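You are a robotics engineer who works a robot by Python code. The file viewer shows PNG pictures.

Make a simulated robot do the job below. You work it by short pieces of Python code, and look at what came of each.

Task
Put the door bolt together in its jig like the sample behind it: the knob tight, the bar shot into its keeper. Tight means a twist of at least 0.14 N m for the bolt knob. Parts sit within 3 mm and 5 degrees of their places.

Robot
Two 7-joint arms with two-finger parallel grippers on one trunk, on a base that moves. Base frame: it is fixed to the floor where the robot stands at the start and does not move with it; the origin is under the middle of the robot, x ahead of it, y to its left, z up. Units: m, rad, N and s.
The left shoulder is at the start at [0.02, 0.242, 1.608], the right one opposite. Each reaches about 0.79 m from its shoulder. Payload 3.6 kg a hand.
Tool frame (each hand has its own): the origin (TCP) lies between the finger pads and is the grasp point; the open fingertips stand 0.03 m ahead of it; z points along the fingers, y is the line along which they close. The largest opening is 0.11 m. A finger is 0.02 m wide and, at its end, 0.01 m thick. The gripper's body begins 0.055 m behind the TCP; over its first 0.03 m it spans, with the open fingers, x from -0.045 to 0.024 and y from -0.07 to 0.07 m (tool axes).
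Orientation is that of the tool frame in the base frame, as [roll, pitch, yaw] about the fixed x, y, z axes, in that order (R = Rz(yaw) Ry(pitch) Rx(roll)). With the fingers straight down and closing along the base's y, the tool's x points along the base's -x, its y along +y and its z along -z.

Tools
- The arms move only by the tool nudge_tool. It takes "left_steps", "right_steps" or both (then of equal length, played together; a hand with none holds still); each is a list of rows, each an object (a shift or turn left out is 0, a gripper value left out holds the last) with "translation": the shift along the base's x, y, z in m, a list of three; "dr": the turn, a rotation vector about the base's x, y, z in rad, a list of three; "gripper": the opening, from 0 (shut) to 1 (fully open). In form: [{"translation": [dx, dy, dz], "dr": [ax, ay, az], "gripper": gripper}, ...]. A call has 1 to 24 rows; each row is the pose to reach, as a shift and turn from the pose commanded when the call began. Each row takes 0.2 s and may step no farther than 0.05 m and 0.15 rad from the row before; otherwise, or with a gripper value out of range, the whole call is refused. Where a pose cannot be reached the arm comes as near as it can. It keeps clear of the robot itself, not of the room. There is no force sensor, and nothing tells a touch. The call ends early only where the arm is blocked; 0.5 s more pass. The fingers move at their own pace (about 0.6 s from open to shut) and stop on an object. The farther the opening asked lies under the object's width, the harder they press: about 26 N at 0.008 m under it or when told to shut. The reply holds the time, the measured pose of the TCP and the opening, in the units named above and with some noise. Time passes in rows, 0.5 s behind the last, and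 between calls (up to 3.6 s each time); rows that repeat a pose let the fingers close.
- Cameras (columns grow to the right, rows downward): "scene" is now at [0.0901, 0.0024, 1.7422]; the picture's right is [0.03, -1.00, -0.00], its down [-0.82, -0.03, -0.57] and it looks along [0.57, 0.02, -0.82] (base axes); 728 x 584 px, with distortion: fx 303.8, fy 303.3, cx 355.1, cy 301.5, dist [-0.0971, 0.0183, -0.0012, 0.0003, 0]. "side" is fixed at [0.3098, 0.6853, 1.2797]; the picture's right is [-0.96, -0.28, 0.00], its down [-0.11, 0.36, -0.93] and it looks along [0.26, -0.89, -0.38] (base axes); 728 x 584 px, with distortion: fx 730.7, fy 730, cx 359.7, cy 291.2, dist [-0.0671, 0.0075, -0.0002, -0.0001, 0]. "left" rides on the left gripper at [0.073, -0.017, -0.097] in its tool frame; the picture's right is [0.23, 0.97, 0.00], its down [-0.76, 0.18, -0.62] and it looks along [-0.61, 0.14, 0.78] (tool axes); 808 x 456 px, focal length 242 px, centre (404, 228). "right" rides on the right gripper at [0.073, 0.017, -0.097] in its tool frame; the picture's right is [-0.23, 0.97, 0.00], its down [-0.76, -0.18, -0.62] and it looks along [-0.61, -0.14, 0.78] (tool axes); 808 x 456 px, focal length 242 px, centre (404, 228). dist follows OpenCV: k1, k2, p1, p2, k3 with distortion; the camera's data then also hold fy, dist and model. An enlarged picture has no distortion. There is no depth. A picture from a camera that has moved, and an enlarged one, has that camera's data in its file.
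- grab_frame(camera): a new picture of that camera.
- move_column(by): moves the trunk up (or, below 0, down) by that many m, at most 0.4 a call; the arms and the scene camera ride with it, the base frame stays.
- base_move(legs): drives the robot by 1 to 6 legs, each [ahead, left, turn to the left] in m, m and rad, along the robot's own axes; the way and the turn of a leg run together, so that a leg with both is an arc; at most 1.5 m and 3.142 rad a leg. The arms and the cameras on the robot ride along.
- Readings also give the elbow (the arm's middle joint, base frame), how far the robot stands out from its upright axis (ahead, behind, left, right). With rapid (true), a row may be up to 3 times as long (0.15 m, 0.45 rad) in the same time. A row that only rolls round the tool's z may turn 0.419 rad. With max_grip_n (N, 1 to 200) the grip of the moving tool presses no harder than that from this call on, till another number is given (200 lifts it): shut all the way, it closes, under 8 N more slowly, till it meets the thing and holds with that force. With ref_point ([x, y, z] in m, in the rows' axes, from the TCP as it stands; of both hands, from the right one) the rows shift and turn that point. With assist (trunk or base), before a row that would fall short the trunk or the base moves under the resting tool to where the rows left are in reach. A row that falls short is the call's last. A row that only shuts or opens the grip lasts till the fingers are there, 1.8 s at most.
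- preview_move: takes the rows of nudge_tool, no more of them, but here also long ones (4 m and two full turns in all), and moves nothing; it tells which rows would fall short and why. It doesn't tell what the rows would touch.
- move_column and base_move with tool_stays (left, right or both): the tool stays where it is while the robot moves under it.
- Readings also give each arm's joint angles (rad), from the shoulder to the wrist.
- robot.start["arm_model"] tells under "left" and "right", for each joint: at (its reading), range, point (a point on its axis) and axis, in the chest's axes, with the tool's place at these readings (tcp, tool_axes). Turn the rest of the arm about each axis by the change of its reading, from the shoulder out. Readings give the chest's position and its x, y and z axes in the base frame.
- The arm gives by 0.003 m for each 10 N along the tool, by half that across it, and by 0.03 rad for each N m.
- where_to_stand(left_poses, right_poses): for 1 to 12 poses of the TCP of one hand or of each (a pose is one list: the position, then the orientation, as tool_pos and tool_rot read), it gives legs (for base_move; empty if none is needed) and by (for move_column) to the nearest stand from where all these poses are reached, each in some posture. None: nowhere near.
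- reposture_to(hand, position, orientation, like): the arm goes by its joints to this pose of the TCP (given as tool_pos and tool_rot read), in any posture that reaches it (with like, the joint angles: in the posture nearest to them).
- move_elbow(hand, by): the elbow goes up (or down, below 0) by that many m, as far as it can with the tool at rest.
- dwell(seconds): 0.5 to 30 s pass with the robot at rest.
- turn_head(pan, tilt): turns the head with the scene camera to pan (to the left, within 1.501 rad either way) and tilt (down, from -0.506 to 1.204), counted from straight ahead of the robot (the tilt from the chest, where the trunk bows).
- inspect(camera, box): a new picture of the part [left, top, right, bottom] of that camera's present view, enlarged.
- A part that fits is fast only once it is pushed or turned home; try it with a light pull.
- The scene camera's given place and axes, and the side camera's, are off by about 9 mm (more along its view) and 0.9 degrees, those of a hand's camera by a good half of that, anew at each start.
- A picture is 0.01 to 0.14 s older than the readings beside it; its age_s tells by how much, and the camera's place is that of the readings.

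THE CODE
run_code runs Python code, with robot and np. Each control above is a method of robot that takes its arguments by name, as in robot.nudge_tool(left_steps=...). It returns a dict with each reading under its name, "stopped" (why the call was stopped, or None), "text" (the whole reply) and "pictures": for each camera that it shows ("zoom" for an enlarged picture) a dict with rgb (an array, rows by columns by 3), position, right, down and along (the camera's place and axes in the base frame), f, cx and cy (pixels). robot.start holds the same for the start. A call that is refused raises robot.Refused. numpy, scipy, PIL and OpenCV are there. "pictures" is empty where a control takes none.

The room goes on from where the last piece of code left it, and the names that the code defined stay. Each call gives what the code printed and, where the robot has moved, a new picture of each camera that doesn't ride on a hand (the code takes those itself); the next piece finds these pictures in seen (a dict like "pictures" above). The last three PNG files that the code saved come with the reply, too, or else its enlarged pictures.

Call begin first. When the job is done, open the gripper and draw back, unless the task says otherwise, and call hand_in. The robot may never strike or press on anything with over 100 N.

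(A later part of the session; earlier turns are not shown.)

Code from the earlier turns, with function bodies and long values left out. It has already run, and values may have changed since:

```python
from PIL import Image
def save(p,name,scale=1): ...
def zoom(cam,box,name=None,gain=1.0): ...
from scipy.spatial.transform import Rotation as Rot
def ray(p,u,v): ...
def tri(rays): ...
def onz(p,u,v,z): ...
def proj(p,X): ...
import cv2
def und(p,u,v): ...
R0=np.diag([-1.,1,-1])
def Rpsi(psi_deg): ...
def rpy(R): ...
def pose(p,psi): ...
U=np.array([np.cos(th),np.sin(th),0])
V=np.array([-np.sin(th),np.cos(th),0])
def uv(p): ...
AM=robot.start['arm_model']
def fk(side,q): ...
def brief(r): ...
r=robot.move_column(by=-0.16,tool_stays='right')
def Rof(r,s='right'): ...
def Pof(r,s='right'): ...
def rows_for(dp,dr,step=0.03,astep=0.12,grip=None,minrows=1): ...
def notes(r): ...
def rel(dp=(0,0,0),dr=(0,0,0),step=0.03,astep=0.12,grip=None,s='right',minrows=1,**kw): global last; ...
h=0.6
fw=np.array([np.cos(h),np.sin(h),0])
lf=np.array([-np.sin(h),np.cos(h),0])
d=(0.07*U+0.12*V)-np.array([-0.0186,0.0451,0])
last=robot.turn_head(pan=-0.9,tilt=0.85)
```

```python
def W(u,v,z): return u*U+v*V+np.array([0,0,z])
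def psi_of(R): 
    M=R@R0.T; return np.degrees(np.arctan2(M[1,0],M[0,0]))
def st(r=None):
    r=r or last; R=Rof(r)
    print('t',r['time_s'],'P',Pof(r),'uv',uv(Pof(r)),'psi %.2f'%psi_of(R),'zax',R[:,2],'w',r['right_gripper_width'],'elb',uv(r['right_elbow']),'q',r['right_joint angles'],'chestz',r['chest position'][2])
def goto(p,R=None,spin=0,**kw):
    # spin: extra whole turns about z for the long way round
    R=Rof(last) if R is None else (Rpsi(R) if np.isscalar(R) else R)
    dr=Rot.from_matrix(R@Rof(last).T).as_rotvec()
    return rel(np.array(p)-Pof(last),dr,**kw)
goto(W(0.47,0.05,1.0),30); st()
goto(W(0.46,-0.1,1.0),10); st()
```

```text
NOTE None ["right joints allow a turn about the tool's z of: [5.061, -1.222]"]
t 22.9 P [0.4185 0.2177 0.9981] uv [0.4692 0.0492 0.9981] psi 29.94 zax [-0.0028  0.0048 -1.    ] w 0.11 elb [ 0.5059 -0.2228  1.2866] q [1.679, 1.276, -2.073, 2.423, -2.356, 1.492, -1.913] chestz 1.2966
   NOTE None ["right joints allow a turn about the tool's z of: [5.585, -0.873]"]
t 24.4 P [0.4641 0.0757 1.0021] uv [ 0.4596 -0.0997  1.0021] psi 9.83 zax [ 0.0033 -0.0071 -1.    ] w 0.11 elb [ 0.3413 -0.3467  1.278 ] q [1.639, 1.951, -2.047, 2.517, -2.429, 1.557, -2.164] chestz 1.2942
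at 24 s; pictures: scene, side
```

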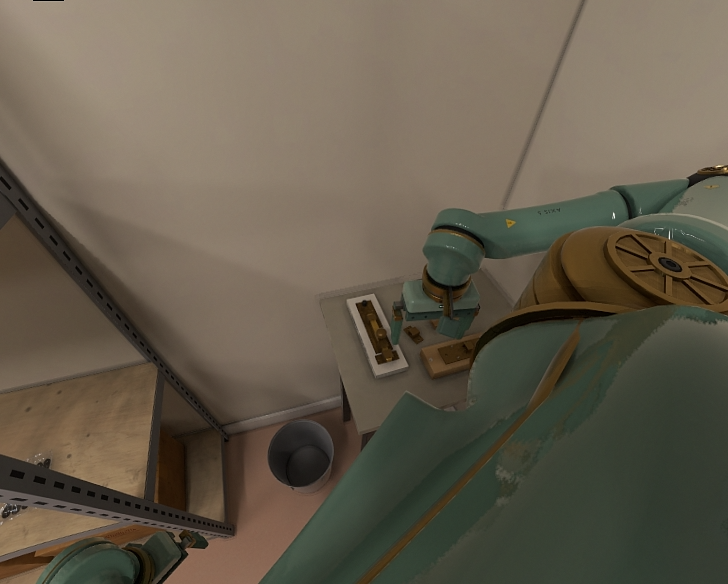

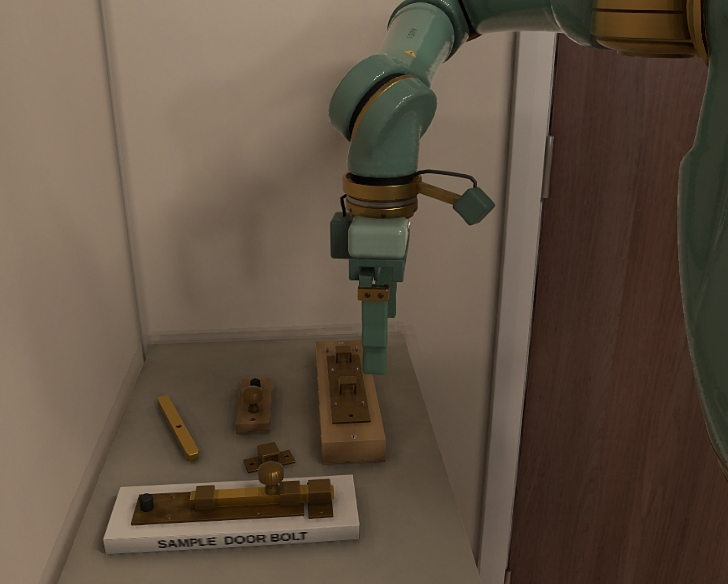

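```python
from scipy.optimize import least_squares
def chestT(r): return np.array(r['chest position']),np.array(r['chest axes']).T
def fkw(q,r=None):
    c,Rc=chestT(r or last); p,R,pts=fk('right',q); return c+Rc@p,Rc@R,[c+Rc@x for x in pts]
rng=np.array(AM['right']['range'])
def ik(p,R,ez,q0):
    def f(q):
        pp,RR,pts=fkw(q)
        return np.r_[(pp-p)*10,Rot.from_matrix(RR@R.T).as_rotvec(),(pts[3][2]-ez)*1.0]
    lo=rng[:,0].copy();hi=rng[:,1].copy();lo[6]=-10;hi[6]=10
    s=least_squares(f,np.clip(q0,lo+1e-3,hi-1e-3),bounds=(lo,hi)); return s.x,np.linalg.norm(s.fun[:6]),fkw(s.x)[2][3]
q0=np.array(last['right_joint angles']); print(uv(fkw(q0)[2][1]),uv(fkw(q0)[0]))
for n,p,psi in [('bar',W(.69,-.23,.845),134),('barhi',W(.69,-.23,.93),134),('jigrear',W(.48,-.1,.87),-68),('pins',W(.48,-.345,.87),21),('pinshi',W(.48,-.345,.95),21),('knob',W(.48,-.27,.89),0),('stop',W(.59,-.28,.86),21),('keeper',W(.573,-.141,.845),-30)]:
    for ez in [1.25,1.15,1.05]:
        q,e,el=ik(p,Rpsi(psi),ez,q0); print(n,ez,'err %.3f'%e,'elb',uv(el),np.round(q,2))
```

```text
[ 0.2458 -0.0502  1.2931] [ 0.4592 -0.0994  1.0017]
bar 1.25 err 0.000 elb [ 0.4962 -0.2336  1.25  ] [ 1.43  1.29 -2.39  1.08 -1.18  0.78 -5.17]
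bar 1.15 err 0.000 elb [ 0.4264 -0.2626  1.15  ] [ 0.05  1.11 -0.18  1.08 -2.31  1.41 -5.28]
bar 1.05 err 0.005 elb [ 0.4052 -0.2294  1.0914] [ 0.06  0.84  0.29  1.09 -2.86  1.73 -5.57]
barhi 1.25 err 0.000 elb [ 0.4392 -0.293   1.25  ] [-0.18  1.47 -0.21  1.32 -1.92  1.3  -5.11]
barhi 1.15 err 0.000 elb [ 0.4062 -0.2783  1.15  ] [-0.13  1.08  0.29  1.32 -2.63  1.83 -5.42]
barhi 1.05 err 0.011 elb [ 0.4006 -0.2616  1.1211] [-0.06  0.96  0.4   1.33 -2.86  1.98 -5.57]
jigrear 1.25 err 0.000 elb [ 0.4171 -0.3091  1.25  ] [-0.86  1.46  0.03  2.16 -2.52  1.07 -0.48]
jigrear 1.15 err 0.000 elb [ 0.3151 -0.3203  1.15  ] [-0.7   0.97  0.19  2.16 -2.78  1.58 -1.04]
jigrear 1.05 err 0.024 elb [ 0.2852 -0.3072  1.1181] [-0.65  0.82  0.26  2.15 -2.86  1.72 -1.24]
pins 1.25 err 0.000 elb [ 0.2621 -0.3602  1.25  ] [ 1.77  2.21 -2.4   1.69 -2.04  1.02 -3.2 ]
pins 1.15 err 0.000 elb [ 0.2055 -0.3261  1.15  ] [ 2.2   2.51 -2.29  1.69 -2.53  1.55 -3.56]
pins 1.05 err 0.017 elb [ 0.2036 -0.311   1.1245] [ 2.31  2.57 -2.24  1.68 -2.67  1.7  -3.69]
pinshi 1.25 err 0.000 elb [ 0.2126 -0.3588  1.25  ] [ 1.78  2.38 -2.09  1.86 -2.21  1.42 -3.38]
pinshi 1.15 err 0.000 elb [ 0.1915 -0.3237  1.15  ] [ 2.2   2.56 -2.04  1.86 -2.68  1.93 -3.74]
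pinshi 1.05 err 0.031 elb [ 0.1984 -0.318   1.1374] [ 2.27  2.57 -2.03  1.84 -2.77  2.04 -3.82]
knob 1.25 err 0.000 elb [ 0.2637 -0.3601  1.25  ] [ 1.77  2.2  -2.37  1.95 -2.26  1.15 -2.57]
knob 1.15 err 0.000 elb [ 0.2047 -0.326   1.15  ] [ 2.19  2.51 -2.35  1.95 -2.64  1.65 -2.98]
knob 1.05 err 0.017 elb [ 0.2008 -0.3113  1.1257] [ 2.29  2.57 -2.33  1.94 -2.76  1.79 -3.1 ]
stop 1.25 err 0.001 elb [ 0.3986 -0.3222  1.2633] [ 1.8   1.74 -2.57  1.5  -1.75  0.85 -2.99]
stop 1.15 err 0.012 elb [ 0.3953 -0.3239  1.2623] [ 1.81  1.75 -2.57  1.5  -1.77  0.86 -2.99]
stop 1.05 err 0.026 elb [ 0.3909 -0.3261  1.2607] [ 1.83  1.77 -2.57  1.51 -1.8   0.87 -2.98]
keeper 1.25 err 0.000 elb [ 0.446  -0.2874  1.25  ] [ 0.44  1.5  -1.22  1.77 -2.12  0.89 -1.48]
keeper 1.15 err 0.000 elb [ 0.3627 -0.3033  1.15  ] [-0.46  1.07  0.09  1.77 -2.54  1.44 -1.91]
keeper 1.05 err 0.007 elb [ 0.3193 -0.2722  1.0845] [-0.37  0.77  0.29  1.76 -2.86  1.76 -2.24]
at 24 s; pictures: none, as the robot has not moved
```

```python
import time
def notes(r):
    L=[l for l in r['text'].split('\n') if not any(l.startswith(k) for k in ['time_s','left_tool','right_tool','left_grip','right_grip','left_joint','right_joint','left_elbow','right_elbow','trunk travel','robot x','stands out','chest ','head pan','right joints allow'])]
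    if L or r['stopped']: print('   NOTE',r['stopped'],L)
goto(W(0.52,-0.22,0.94),0); st()
goto(W(0.52,-0.22,0.94),0); st()
t=time.time(); g=robot.grab_frame(camera='right'); print(time.time()-t, g.keys()); save(g['pictures']['right'],'a.png')
print({k:v for k,v in g['pictures']['right'].items() if k!='rgb'})
t=time.time(); p=zoom('right',[250,40,654,268],'b.png',1.5); print(time.time()-t,p['rgb'].shape,{k:v for k,v in p.items() if k!='rgb'})
```

```text
t 26.0 P [ 0.5652 -0.0148  0.9391] uv [ 0.5204 -0.2209  0.9391] psi 0.32 zax [ 0.001   0.0036 -1.    ] w 0.11 elb [ 0.3095 -0.3575  1.2731] q [1.682, 2.059, -2.18, 2.044, -2.227, 1.271, -2.445] chestz 1.2954
t 26.5 P [ 0.5641 -0.0129  0.9401] uv [ 0.5201 -0.2187  0.9401] psi -0.21 zax [ 0.001   0.0016 -1.    ] w 0.11 elb [ 0.3095 -0.3575  1.2731] q [1.682, 2.059, -2.178, 2.049, -2.231, 1.274, -2.433] chestz 1.2953
1.3449625968933105 dict_keys(['stopped', 'text', 'taken', 'pictures'])
{'position': array([0.4911, 0.0029, 1.038 ]), 'right': array([0.2305, 0.9731, 0.0019]), 'down': array([ 0.7607, -0.1815,  0.6232]), 'along': array([ 0.6068, -0.1422, -0.782 ]), 'f': 242.0, 'cx': 404.0, 'cy': 228.0, 'age_s': 0.128}
1.648758888244629 (456, 808, 3) {'position': array([0.4911, 0.0029, 1.038 ]), 'right': array([0.2305, 0.9731, 0.0019]), 'down': array([ 0.7607, -0.1815,  0.6232]), 'along': array([ 0.6068, -0.1422, -0.782 ]), 'f': 484.1, 'cx': 308.0, 'cy': 376.0, 'age_s': 0.128}
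at 27 s; pictures: scene, side, a.png, b.png
```

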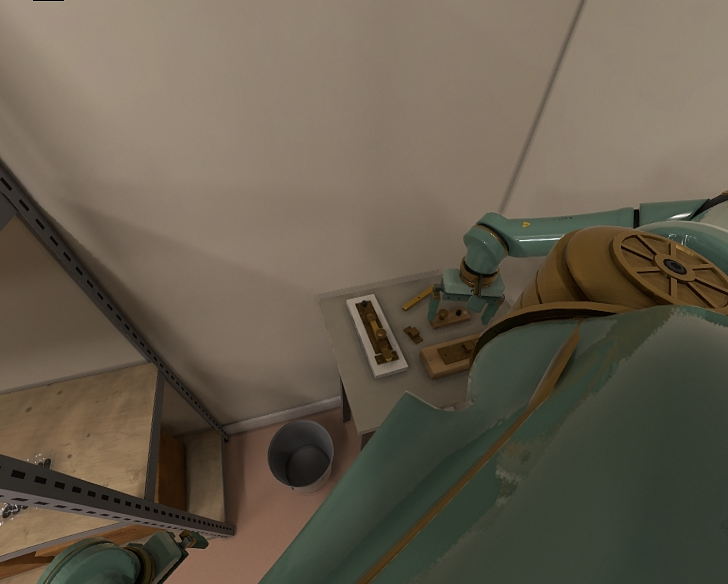

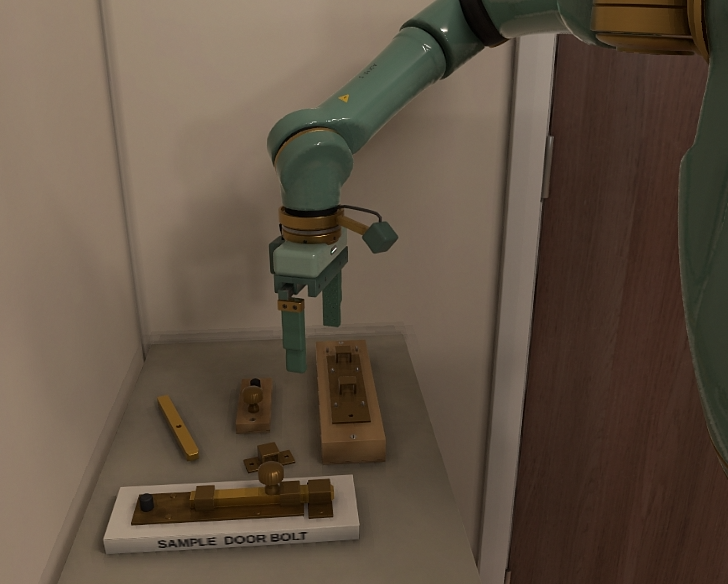

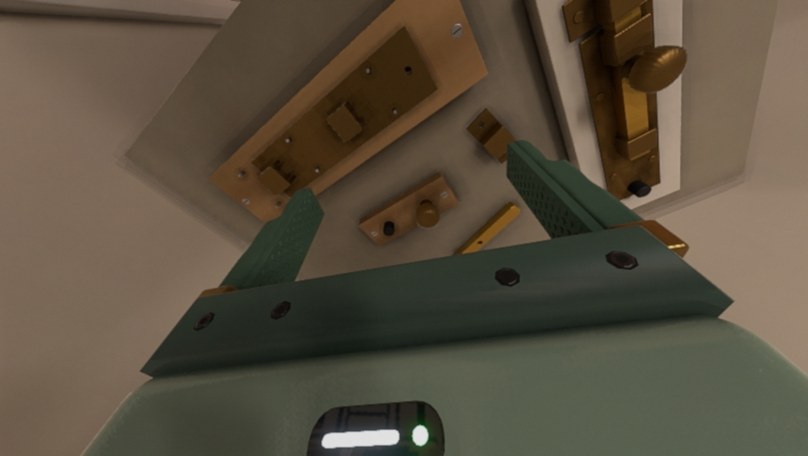

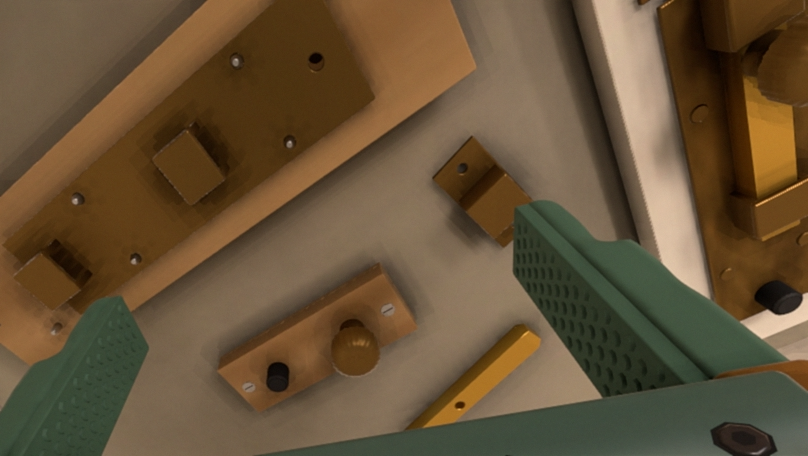

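```python
print(g['text'],g['taken'])
for i in range(3):
    last=robot.dwell(seconds=0.5); st()
rel([0.002,0,0]); st()
last=robot.dwell(seconds=0.5); st()
rel([0.002,0,0]); st()
last=robot.dwell(seconds=0.5); st()
rel([-0.002,0,0]); st()
last=robot.dwell(seconds=0.5); st()
rel([0,0.002,0]); st()
last=robot.dwell(seconds=0.5); st()
rel([0,-0.002,0]); st()
last=robot.dwell(seconds=0.5); st()
```

```text
taken 
t 27.0 P [ 0.5641 -0.0128  0.9401] uv [ 0.5202 -0.2187  0.9401] psi -0.21 zax [ 0.001   0.0016 -1.    ] w 0.11 elb [ 0.3095 -0.3575  1.2731] q [1.682, 2.059, -2.178, 2.049, -2.231, 1.274, -2.433] chestz 1.2953
t 27.5 P [ 0.5641 -0.0128  0.9401] uv [ 0.5202 -0.2187  0.9401] psi -0.21 zax [ 0.001   0.0016 -1.    ] w 0.11 elb [ 0.3095 -0.3575  1.2731] q [1.682, 2.059, -2.178, 2.049, -2.231, 1.274, -2.433] chestz 1.2953
t 28.0 P [ 0.5641 -0.0128  0.9401] uv [ 0.5202 -0.2187  0.9401] psi -0.21 zax [ 0.001   0.0016 -1.    ] w 0.11 elb [ 0.3095 -0.3575  1.2731] q [1.682, 2.059, -2.178, 2.049, -2.231, 1.274, -2.433] chestz 1.2953
t 29.3 P [ 0.5667 -0.0133  0.9406] uv [ 0.5224 -0.2201  0.9406] psi -0.21 zax [ 0.001   0.0016 -1.    ] w 0.11 elb [ 0.307  -0.3547  1.2727] q [1.682, 2.056, -2.173, 2.042, -2.225, 1.276, -2.436] chestz 1.2953
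t 29.8 P [ 0.5666 -0.0134  0.9406] uv [ 0.5223 -0.2201  0.9406] psi -0.21 zax [ 0.001   0.0016 -1.    ] w 0.11 elb [ 0.307  -0.3547  1.2727] q [1.682, 2.056, -2.175, 2.042, -2.225, 1.276, -2.436] chestz 1.2953
t 30.3 P [ 0.5673 -0.0125  0.9408] uv [ 0.5232 -0.2195  0.9408] psi -0.21 zax [ 0.001   0.0016 -1.    ] w 0.11 elb [ 0.3104 -0.3575  1.2731] q [1.682, 2.053, -2.175, 2.037, -2.222, 1.274, -2.438] chestz 1.2953
t 30.8 P [ 0.5675 -0.0125  0.9408] uv [ 0.5234 -0.2196  0.9408] psi -0.21 zax [ 0.001   0.0016 -1.    ] w 0.11 elb [ 0.3104 -0.3575  1.2731] q [1.682, 2.053, -2.175, 2.037, -2.222, 1.274, -2.438] chestz 1.2953
t 31.3 P [ 0.5663 -0.0128  0.9408] uv [ 0.5222 -0.2195  0.9408] psi -0.21 zax [ 0.001   0.0016 -1.    ] w 0.11 elb [ 0.313  -0.3568  1.2737] q [1.681, 2.054, -2.176, 2.044, -2.227, 1.272, -2.433] chestz 1.2953
t 31.8 P [ 0.5663 -0.0128  0.9408] uv [ 0.5222 -0.2195  0.9408] psi -0.21 zax [ 0.001   0.0016 -1.    ] w 0.11 elb [ 0.313  -0.3568  1.2737] q [1.681, 2.056, -2.176, 2.044, -2.225, 1.272, -2.433] chestz 1.2953
t 32.3 P [ 0.5659 -0.0102  0.9413] uv [ 0.5228 -0.2169  0.9413] psi -0.21 zax [ 0.001   0.0016 -1.    ] w 0.11 elb [ 0.3104 -0.3547  1.2732] q [1.681, 2.051, -2.175, 2.046, -2.227, 1.274, -2.428] chestz 1.2953
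t 32.8 P [ 0.5659 -0.0101  0.9413] uv [ 0.5228 -0.2168  0.9413] psi -0.21 zax [ 0.001   0.0016 -1.    ] w 0.11 elb [ 0.3104 -0.3547  1.2732] q [1.681, 2.051, -2.175, 2.046, -2.227, 1.274, -2.428] chestz 1.2953
t 33.4 P [ 0.5655 -0.0114  0.9403] uv [ 0.522  -0.2179  0.9403] psi -0.21 zax [ 0.001   0.0016 -1.    ] w 0.11 elb [ 0.3088 -0.356   1.271 ] q [1.696, 2.059, -2.182, 2.047, -2.234, 1.286, -2.438] chestz 1.2944
t 33.9 P [ 0.5655 -0.0129  0.9407] uv [ 0.5214 -0.2193  0.9407] psi -0.21 zax [ 0.001   0.0016 -1.    ] w 0.11 elb [ 0.307  -0.355   1.2697] q [1.695, 2.061, -2.182, 2.046, -2.234, 1.285, -2.44] chestz 1.2945
at 34 s; pictures: scene, side
```

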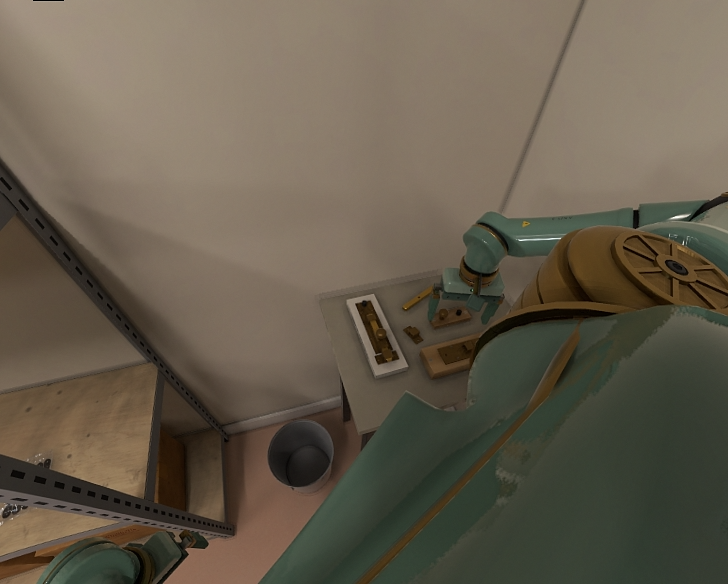

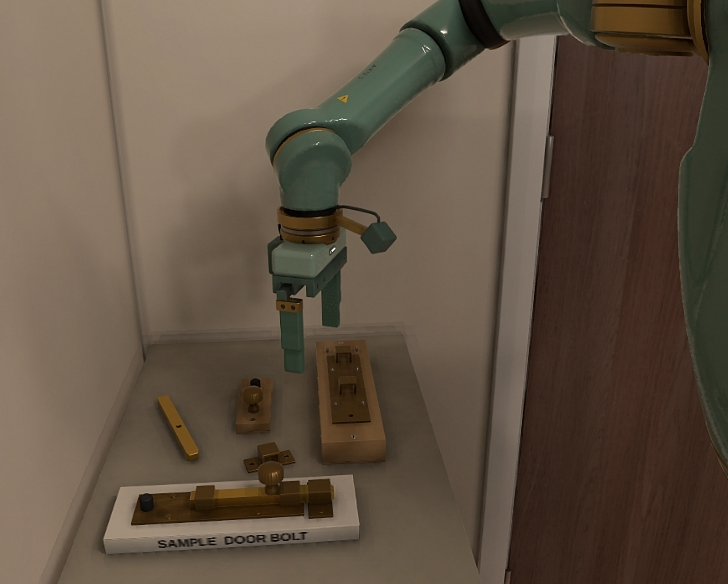

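```python
def camR(p): 
    M=np.array([p['right'],p['down'],p['along']]).T
    u_,s_,vt=np.linalg.svd(M); return u_@vt
def grab(cam='right'): return robot.grab_frame(camera=cam)['pictures'][cam]
cum=np.zeros(3)
for d in [(0,0,0),(0.002,0,0),(0.002,0,0),(-0.002,0,0),(0,0.002,0),(0,-0.002,0),(0,0,0.002),(0,0,-0.002),(-0.002,0,0),(0,0,0)]:
    rel(d,minrows=2); cum+=d; p=grab()
    print(cum*1000,'reading',(Pof(last)-cum)*1000,'cam',(p['position']-cum)*1000,p['along'],p['right'])
```

```text
[0. 0. 0.] reading [565.5 -13.  940.8] cam [ 492.1    3.8 1037.1] [ 0.6051 -0.1436 -0.783 ] [0.2322 0.9727 0.001 ]
[2. 0. 0.] reading [566.2 -11.9 940.7] cam [ 492.6    4.  1037.3] [ 0.6075 -0.1425 -0.7814] [0.2307 0.9731 0.0019]
[4. 0. 0.] reading [565.5 -13.6 941.5] cam [ 491.5    3.7 1037.6] [ 0.6057 -0.141  -0.7831] [0.2306 0.973  0.003 ]
[2. 0. 0.] reading [565.9 -12.6 941.1] cam [ 492.4    3.8 1038.1] [ 0.6056 -0.1428 -0.7829] [0.2321 0.9727 0.0021]
[2. 2. 0.] reading [566.9 -12.8 941.1] cam [ 493.3    5.1 1037.8] [ 0.6086 -0.143  -0.7805] [0.23   0.9731 0.0011]
[2. 0. 0.] reading [565.7 -11.8 940.5] cam [ 492.9    5.3 1038.5] [ 0.6064 -0.1424 -0.7823] [0.2301 0.9731 0.0013]
[2. 0. 2.] reading [565.4 -11.9 939.9] cam [ 492.7    4.2 1037.4] [ 0.6073 -0.143  -0.7815] [0.2303 0.9731 0.001 ]
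[2. 0. 0.] reading [567.5 -12.8 941.2] cam [ 492.7    4.  1037.9] [ 0.6065 -0.1416 -0.7824] [0.2313 0.9729 0.0031]
[0. 0. 0.] reading [565.5 -12.7 941.8] cam [ 492.4    3.5 1038.7] [ 0.6054 -0.14   -0.7834] [0.2309 0.973  0.0046]
[0. 0. 0.] reading [565.9 -12.6 941.4] cam [ 492.8    3.6 1038.3] [ 0.6051 -0.14   -0.7837] [0.2311 0.9729 0.0046]
at 41 s; pictures: scene, side
```

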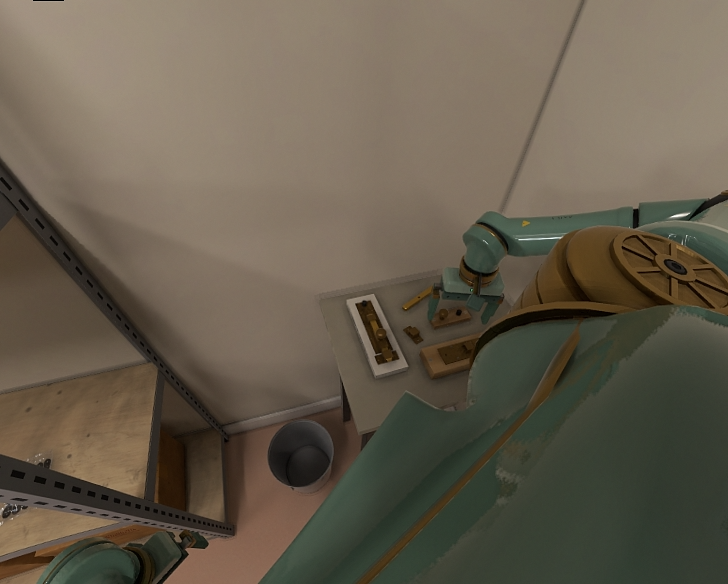

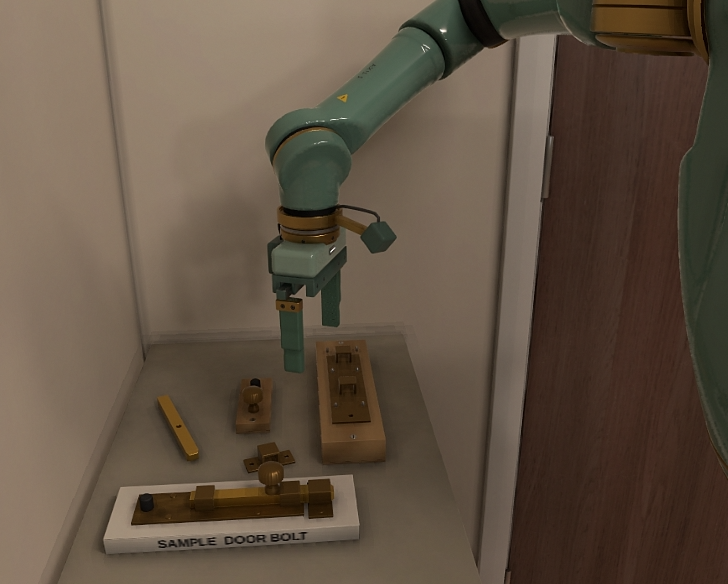

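```python
CP=np.array([0.5660,-0.0126,0.9410]); CR=Rof(last); GRIP=1.0
def mv(dp=(0,0,0),dr=(0,0,0),step=0.025,astep=0.12,grip=None,minrows=1,hold=1,**kw):
    global last,CP,CR,GRIP
    dp=np.array(dp,float);dr=np.array(dr,float)
    n=len(rows_for(dp,dr,step,astep,grip,minrows)); k=int(np.ceil(n/(24-hold)))
    for j in range(k):
        rows=rows_for(dp/k,dr/k,step,astep,grip,int(np.ceil(minrows/k)))
        rows=(rows+[rows[-1]]*hold)[:24]
        last=robot.nudge_tool(right_steps=rows,**kw); notes(last)
        CP=CP+dp/k; CR=Rot.from_rotvec(dr/k).as_matrix()@CR
        if grip is not None: GRIP=grip
        if last['stopped'] or 'out of reach' in last['text']: print('!! stopped'); st(); raise RuntimeError('stopped')
    return last
def go(p=None,R=None,**kw):
    p=CP if p is None else np.array(p)
    R=CR if R is None else (Rpsi(R) if np.isscalar(R) else R)
    return mv(p-CP,Rot.from_matrix(R@CR.T).as_rotvec(),**kw)
def err():
    print('t %.1f cmd uv'%last['time_s'],uv(CP),'psi %.2f'%psi_of(CR),'err mm',uv(Pof(last)-CP)*1000,'mrad',np.round(Rot.from_matrix(Rof(last)@CR.T).as_rotvec()*1000,1),'w',last['right_gripper_width'],'elb',uv(last['right_elbow']),'q',np.round(last['right_joint angles'],2),'cz',last['chest position'][2])
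VIEWS=[]
def snap(k=3,rows=2,cols=(0,1,2)):
    Wd,Hd=808*k,456*k; img=np.zeros((Hd,Wd,3),np.uint8)
    for j in range(rows):
        for i in cols:
            box=[808*i/k,456*j/k,808*(i+1)/k,456*(j+1)/k]
            p=robot.inspect(camera='right',box=box)['pictures']['zoom']
            s=242.0*k/p['f']
            M=np.array([[s,0,404*k-s*p['cx']+0.5*s-0.5],[0,s,228*k-s*p['cy']+0.5*s-0.5]])
            w=cv2.warpAffine(p['rgb'],M,(Wd,Hd),flags=cv2.INTER_LINEAR,borderMode=cv2.BORDER_REPLICATE)
            img[456*j:456*(j+1),808*i:808*(i+1)]=w[456*j:456*(j+1),808*i:808*(i+1)]
    v=dict(rgb=img,f=242.0*k,cx=404.0*k,cy=228.0*k,position=np.array(p['position']),right=p['right'],down=p['down'],along=p['along'],CP=CP.copy(),CR=CR.copy(),RP=Pof(last),RR=Rof(last),pos0=np.array(p['position']),R0=camR(p),w=last['right_gripper_width'])
    VIEWS.append(v); print('view',len(VIEWS)-1,'tile',p['f'],p['cx'],p['cy'],p['rgb'].shape); return v
for (u_,v_,z_,psi) in [(0.51,-0.25,0.945,15),(0.51,-0.17,0.96,0),(0.53,-0.22,0.94,-30),(0.50,-0.20,0.94,-68)]:
    go(W(u_,v_,z_),psi,hold=2); err(); snap()
Image.fromarray(np.clip(VIEWS[-1]['rgb'][:912]*1.5,0,255).astype(np.uint8)).save('a.png')
```

```text
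t 41.9 cmd uv [ 0.51  -0.25   0.945] psi 15.00 err mm [-1.2126  0.5731 -1.    ] mrad [-3.7  0.   1.8] w 0.11 elb [ 0.2988 -0.3604  1.2963] q [ 1.52  2.09 -2.09  2.02 -2.13  1.17 -2.75] cz 1.2978
view 0 tile 726.1 -404.0 228.0 (456, 808, 3)
t 43.3 cmd uv [ 0.51 -0.17  0.96] psi 0.00 err mm [-0.1658  0.4472 -1.1   ] mrad [-6.6 -1.   1.6] w 0.11 elb [ 0.3342 -0.3514  1.283 ] q [ 1.61  1.98 -2.12  2.19 -2.29  1.32 -2.23] cz 1.3013
view 1 tile 726.1 -404.0 228.0 (456, 808, 3)
t 45.0 cmd uv [ 0.53 -0.22  0.94] psi -30.00 err mm [ 0.6766 -0.3243 -0.7   ] mrad [0.4 7.9 1. ] w 0.11 elb [ 0.3203 -0.3539  1.2767] q [ 1.67  2.02 -2.17  2.01 -2.19  1.27 -1.92] cz 1.2969
view 2 tile 726.1 -404.0 228.0 (456, 808, 3)
t 46.7 cmd uv [ 0.5  -0.2   0.94] psi -68.00 err mm [-0.8901  0.4935 -0.5   ] mrad [ 3.5  7.4 -3.8] w 0.11 elb [ 0.2894 -0.3558  1.2511] q [ 1.83  2.13 -2.27  2.14 -2.36  1.4  -1.24] cz 1.2971
view 3 tile 726.1 -404.0 228.0 (456, 808, 3)
at 47 s; pictures: scene, side
```

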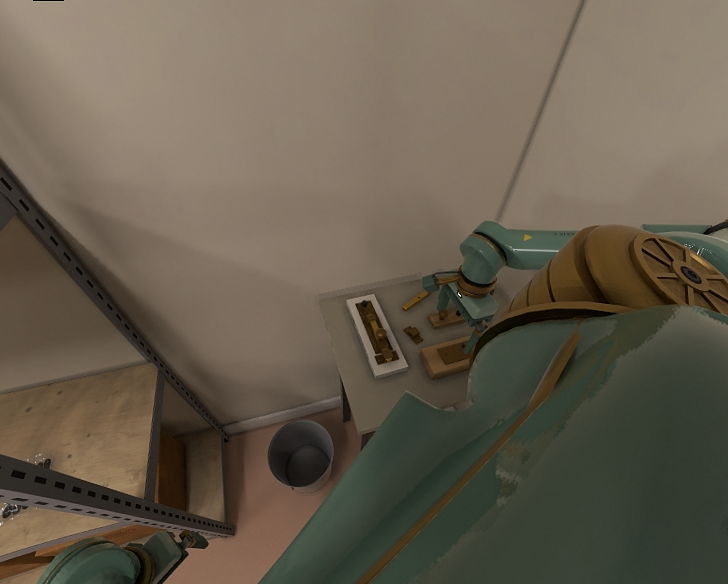

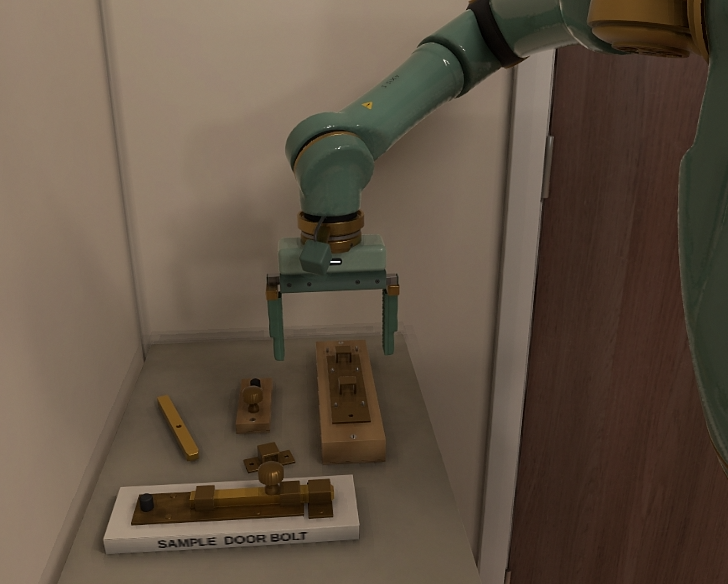

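```python
def tilt(psi,ax,deg):
    # lean about the tool's own x or y axis
    return Rpsi(psi)@Rot.from_euler(ax,deg,degrees=True).as_matrix()
for (u_,v_,z_,R_) in [(0.57,-0.19,0.93,Rpsi(-68)),(0.52,-0.25,0.945,tilt(-90,'y',20)),(0.54,-0.22,0.95,Rpsi(-120)),(0.53,-0.25,0.95,Rpsi(-158)),(0.56,-0.2,0.95,tilt(-180,'y',15))]:
    go(W(u_,v_,z_),R_,hold=2); err(); snap()
def show(v,name,gain=1.5,crop=None,w=1200):
    im=v['rgb'][:912] if crop is None else v['rgb'][crop[1]:crop[3],crop[0]:crop[2]]
    im=np.clip(im*gain,0,255).astype(np.uint8); s=w/im.shape[1]
    Image.fromarray(cv2.resize(im,None,fx=s,fy=s,interpolation=cv2.INTER_AREA if s<1 else cv2.INTER_CUBIC)).save(name)
show(VIEWS[3],'a.png'); show(VIEWS[5],'b.png'); show(VIEWS[7],'c.png')
```

```text
t 47.9 cmd uv [ 0.57 -0.19  0.93] psi -68.00 err mm [-0.0017 -0.3501 -0.4   ] mrad [ 3.5  7.4 -1.8] w 0.11 elb [ 0.3724 -0.3353  1.2726] q [ 1.72  1.84 -2.23  1.9  -2.13  1.22 -1.17] cz 1.2973
view 4 tile 726.1 -404.0 228.0 (456, 808, 3)
t 49.5 cmd uv [ 0.52  -0.25   0.945] psi -90.00 err mm [-0.6398 -0.6898  0.4   ] mrad [-1.1  3.4  1.4] w 0.11 elb [ 0.2413 -0.3583  1.2545] q [ 1.78  2.28 -2.17  1.89 -1.79  1.1  -1.36] cz 1.2949
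view 5 tile 726.1 -404.0 228.0 (456, 808, 3)
t 51.1 cmd uv [ 0.54 -0.22  0.95] psi -120.00 err mm [0.756  0.4343 1.2   ] mrad [ 4.  -3.   2.8] w 0.11 elb [ 0.3106 -0.3541  1.2672] q [ 1.76  2.04 -2.17  2.   -2.22  1.35 -0.41] cz 1.2962
view 6 tile 726.1 -404.0 228.0 (456, 808, 3)
t 52.8 cmd uv [ 0.53 -0.25  0.95] psi -158.00 err mm [-0.2869  1.036  -0.4   ] mrad [ 7.6 -1.3 -4. ] w 0.11 elb [ 0.285  -0.3596  1.2488] q [ 1.85  2.15 -2.2   1.96 -2.27  1.43  0.1 ] cz 1.3003
view 7 tile 726.1 -404.0 228.0 (456, 808, 3)
t 54.2 cmd uv [ 0.56 -0.2   0.95] psi -180.00 err mm [-0.8506 -0.1563  0.7   ] mrad [ 5.4 -3.2  2.5] w 0.11 elb [ 0.3102 -0.3524  1.2427] q [ 1.87  2.08 -2.28  2.15 -2.6   1.32  0.91] cz 1.2942
view 8 tile 726.1 -404.0 228.0 (456, 808, 3)
at 54 s; pictures: scene, side, a.png, b.png, c.png
```

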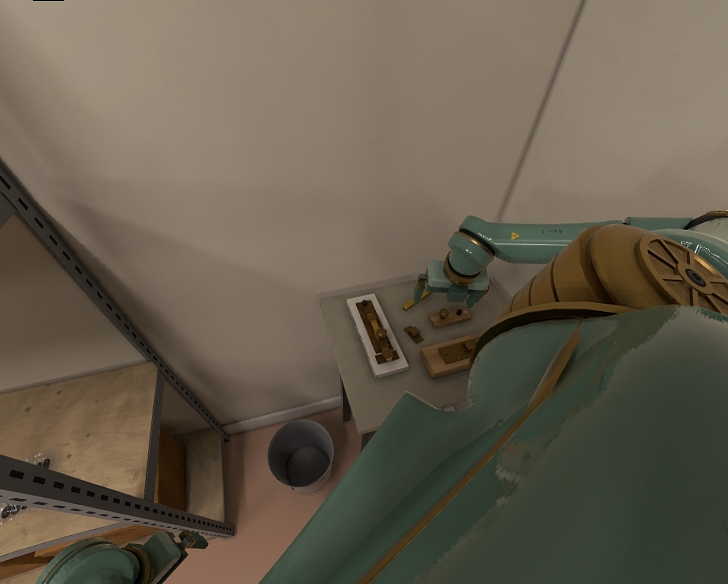

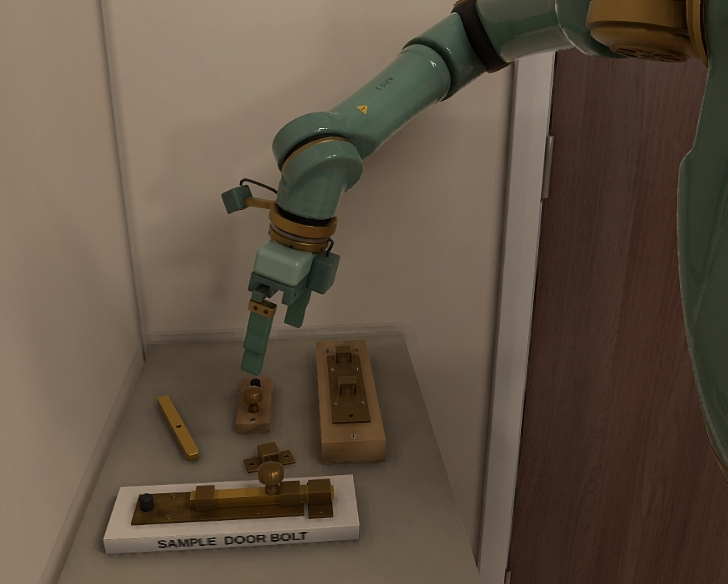

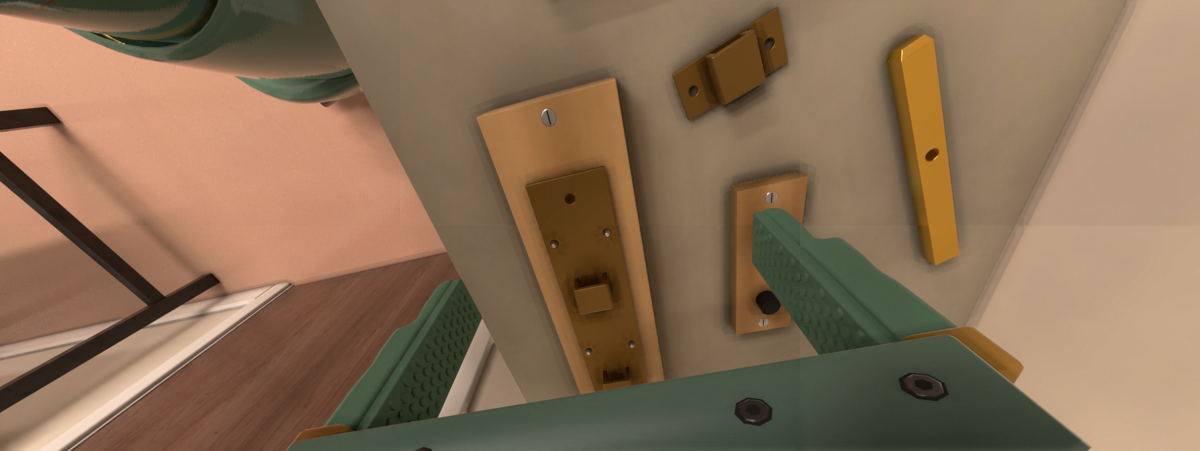

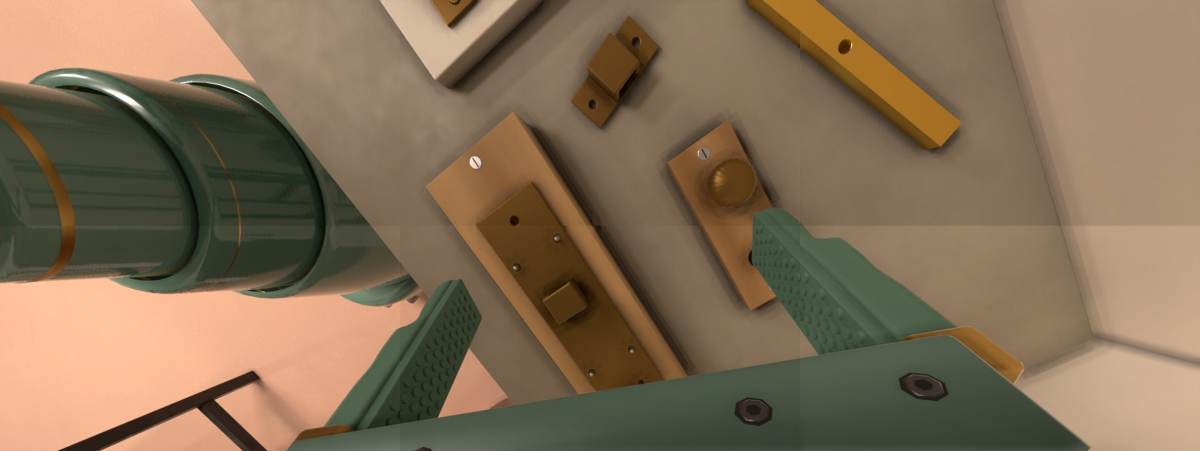

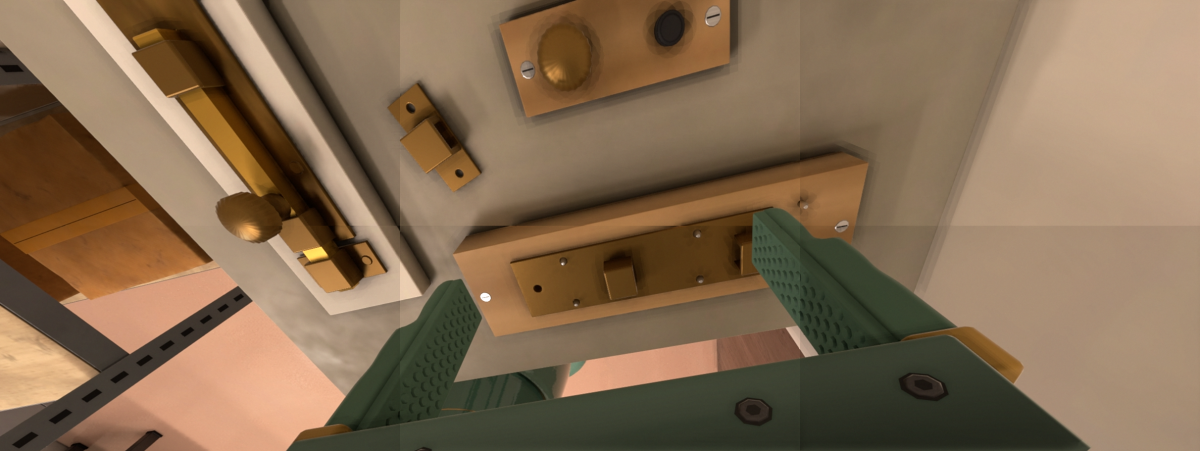

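```python
for (u_,v_,z_,R_) in [(0.60,-0.19,0.94,Rpsi(-226)),(0.52,-0.28,0.94,Rpsi(-248))]:
    go(W(u_,v_,z_),R_,hold=2); err(); snap()
def setpose(v,pos,R): v['position']=np.array(pos); v['right'],v['down'],v['along']=R[:,0].copy(),R[:,1].copy(),R[:,2].copy()
def projN(v,X):
    q=np.asarray(X)-v['position']; z=q@np.array(v['along'])
    return np.stack([v['cx']+v['f']*(q@np.array(v['right']))/z,v['cy']+v['f']*(q@np.array(v['down']))/z],-1)
def ortho(v,c,half=0.012,res=0.0001,ex=None,ey=None,half2=None):
    # picture: right = ex (default -V), down = ey (default -U)
    ex=-V if ex is None else ex; ey=-U if ey is None else ey
    n=int(round(2*half/res)); m=int(round(2*(half2 or half)/res))
    a=(np.arange(n)-(n-1)/2)*res; b=(np.arange(m)-(m-1)/2)*res
    X=np.array(c)[None,None]+a[None,:,None]*ex+b[:,None,None]*ey
    q=projN(v,X)-0.5
    return cv2.remap(v['rgb'],q[...,0].astype(np.float32),q[...,1].astype(np.float32),cv2.INTER_CUBIC)
k=2424/1200
pick={'J0':{3:(548,117),5:(475,162),7:(485,297)},'SH':{3:(570,199),5:(514,220),7:(537,289)},'H0':{3:(771,198),5:(703,154),7:(528,70)},'H1':{3:(763,323),7:(712,16)},'K0':{3:(693,91),5:(592,104),7:(459,173)},'K1':{3:(769,44),5:(636,41),7:(410,107)},'BH':{3:(932,155),5:(846,46)}}
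LM={}
for n,o in pick.items():
    LM[n],e=tri([ray(VIEWS[i],q[0]*k,q[1]*k) for i,q in o.items()]); print(n,uv(LM[n]),np.round(e,4))
LM['J1']=onz(VIEWS[7],841*k,227*k,LM['J0'][2]); print(uv(LM['J1']))
def sheet(name,half=0.012,res=0.0002,marks=None,views=None):
    rows=[]
    for n in LM:
        row=[]
        for i in (views or range(len(VIEWS))):
            im=np.clip(ortho(VIEWS[i],LM[n],half,res)*1.5,0,255).astype(np.uint8)
            if marks and (i,n) in marks:
                X,r_=marks[(i,n)]; d=X-LM[n]; c=(np.array([d@-V,d@-U])/res+(im.shape[0]-1)/2)
                cv2.circle(im,tuple(int(x*16) for x in c),int(r_/res*16),(0,255,0),1,cv2.LINE_AA,4)
            cv2.putText(im,f'{n} {i}',(2,12),0,0.4,(255,255,255),1); row.append(im)
        rows.append(np.hstack(row))
    Image.fromarray(np.vstack(rows)).save(name)
sheet('a.png',res=0.00024)
```

```text
t 56.2 cmd uv [ 0.6  -0.19  0.94] psi 134.00 err mm [ 0.1605 -1.2685 -0.9   ] mrad [ 5.3 -4.  -0.2] w 0.11 elb [ 0.3853 -0.3286  1.2746] q [ 1.77  1.79 -2.23  1.81 -2.09  1.24  1.53] cz 1.2986
view 9 tile 726.1 -404.0 228.0 (456, 808, 3)
t 57.8 cmd uv [ 0.52 -0.28  0.94] psi 112.00 err mm [-1.1719 -0.1443 -0.3   ] mrad [-0.1 -5.   1.8] w 0.11 elb [ 0.283  -0.3628  1.2768] q [ 1.66  2.14 -2.14  1.92 -2.13  1.23  1.67] cz 1.2985
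view 10 tile 726.1 -404.0 228.0 (456, 808, 3)
J0 [ 0.4832 -0.1462  0.8163] [0.0015 0.0034 0.0022]
SH [ 0.4836 -0.1882  0.8205] [0.0014 0.0032 0.0022]
H0 [ 0.6061 -0.2221  0.7998] [0.0012 0.0033 0.0022]
H1 [ 0.6054 -0.3236  0.8001] [0.0003 0.0003]
K0 [ 0.5636 -0.1551  0.7872] [0.0013 0.0035 0.0023]
K1 [ 0.605 -0.143  0.787] [0.0016 0.0038 0.0024]
BH [ 0.6969 -0.2164  0.8032] [0.0022 0.0022]
[ 0.4823 -0.3982  0.8163]
at 58 s; pictures: scene, side, a.png
```

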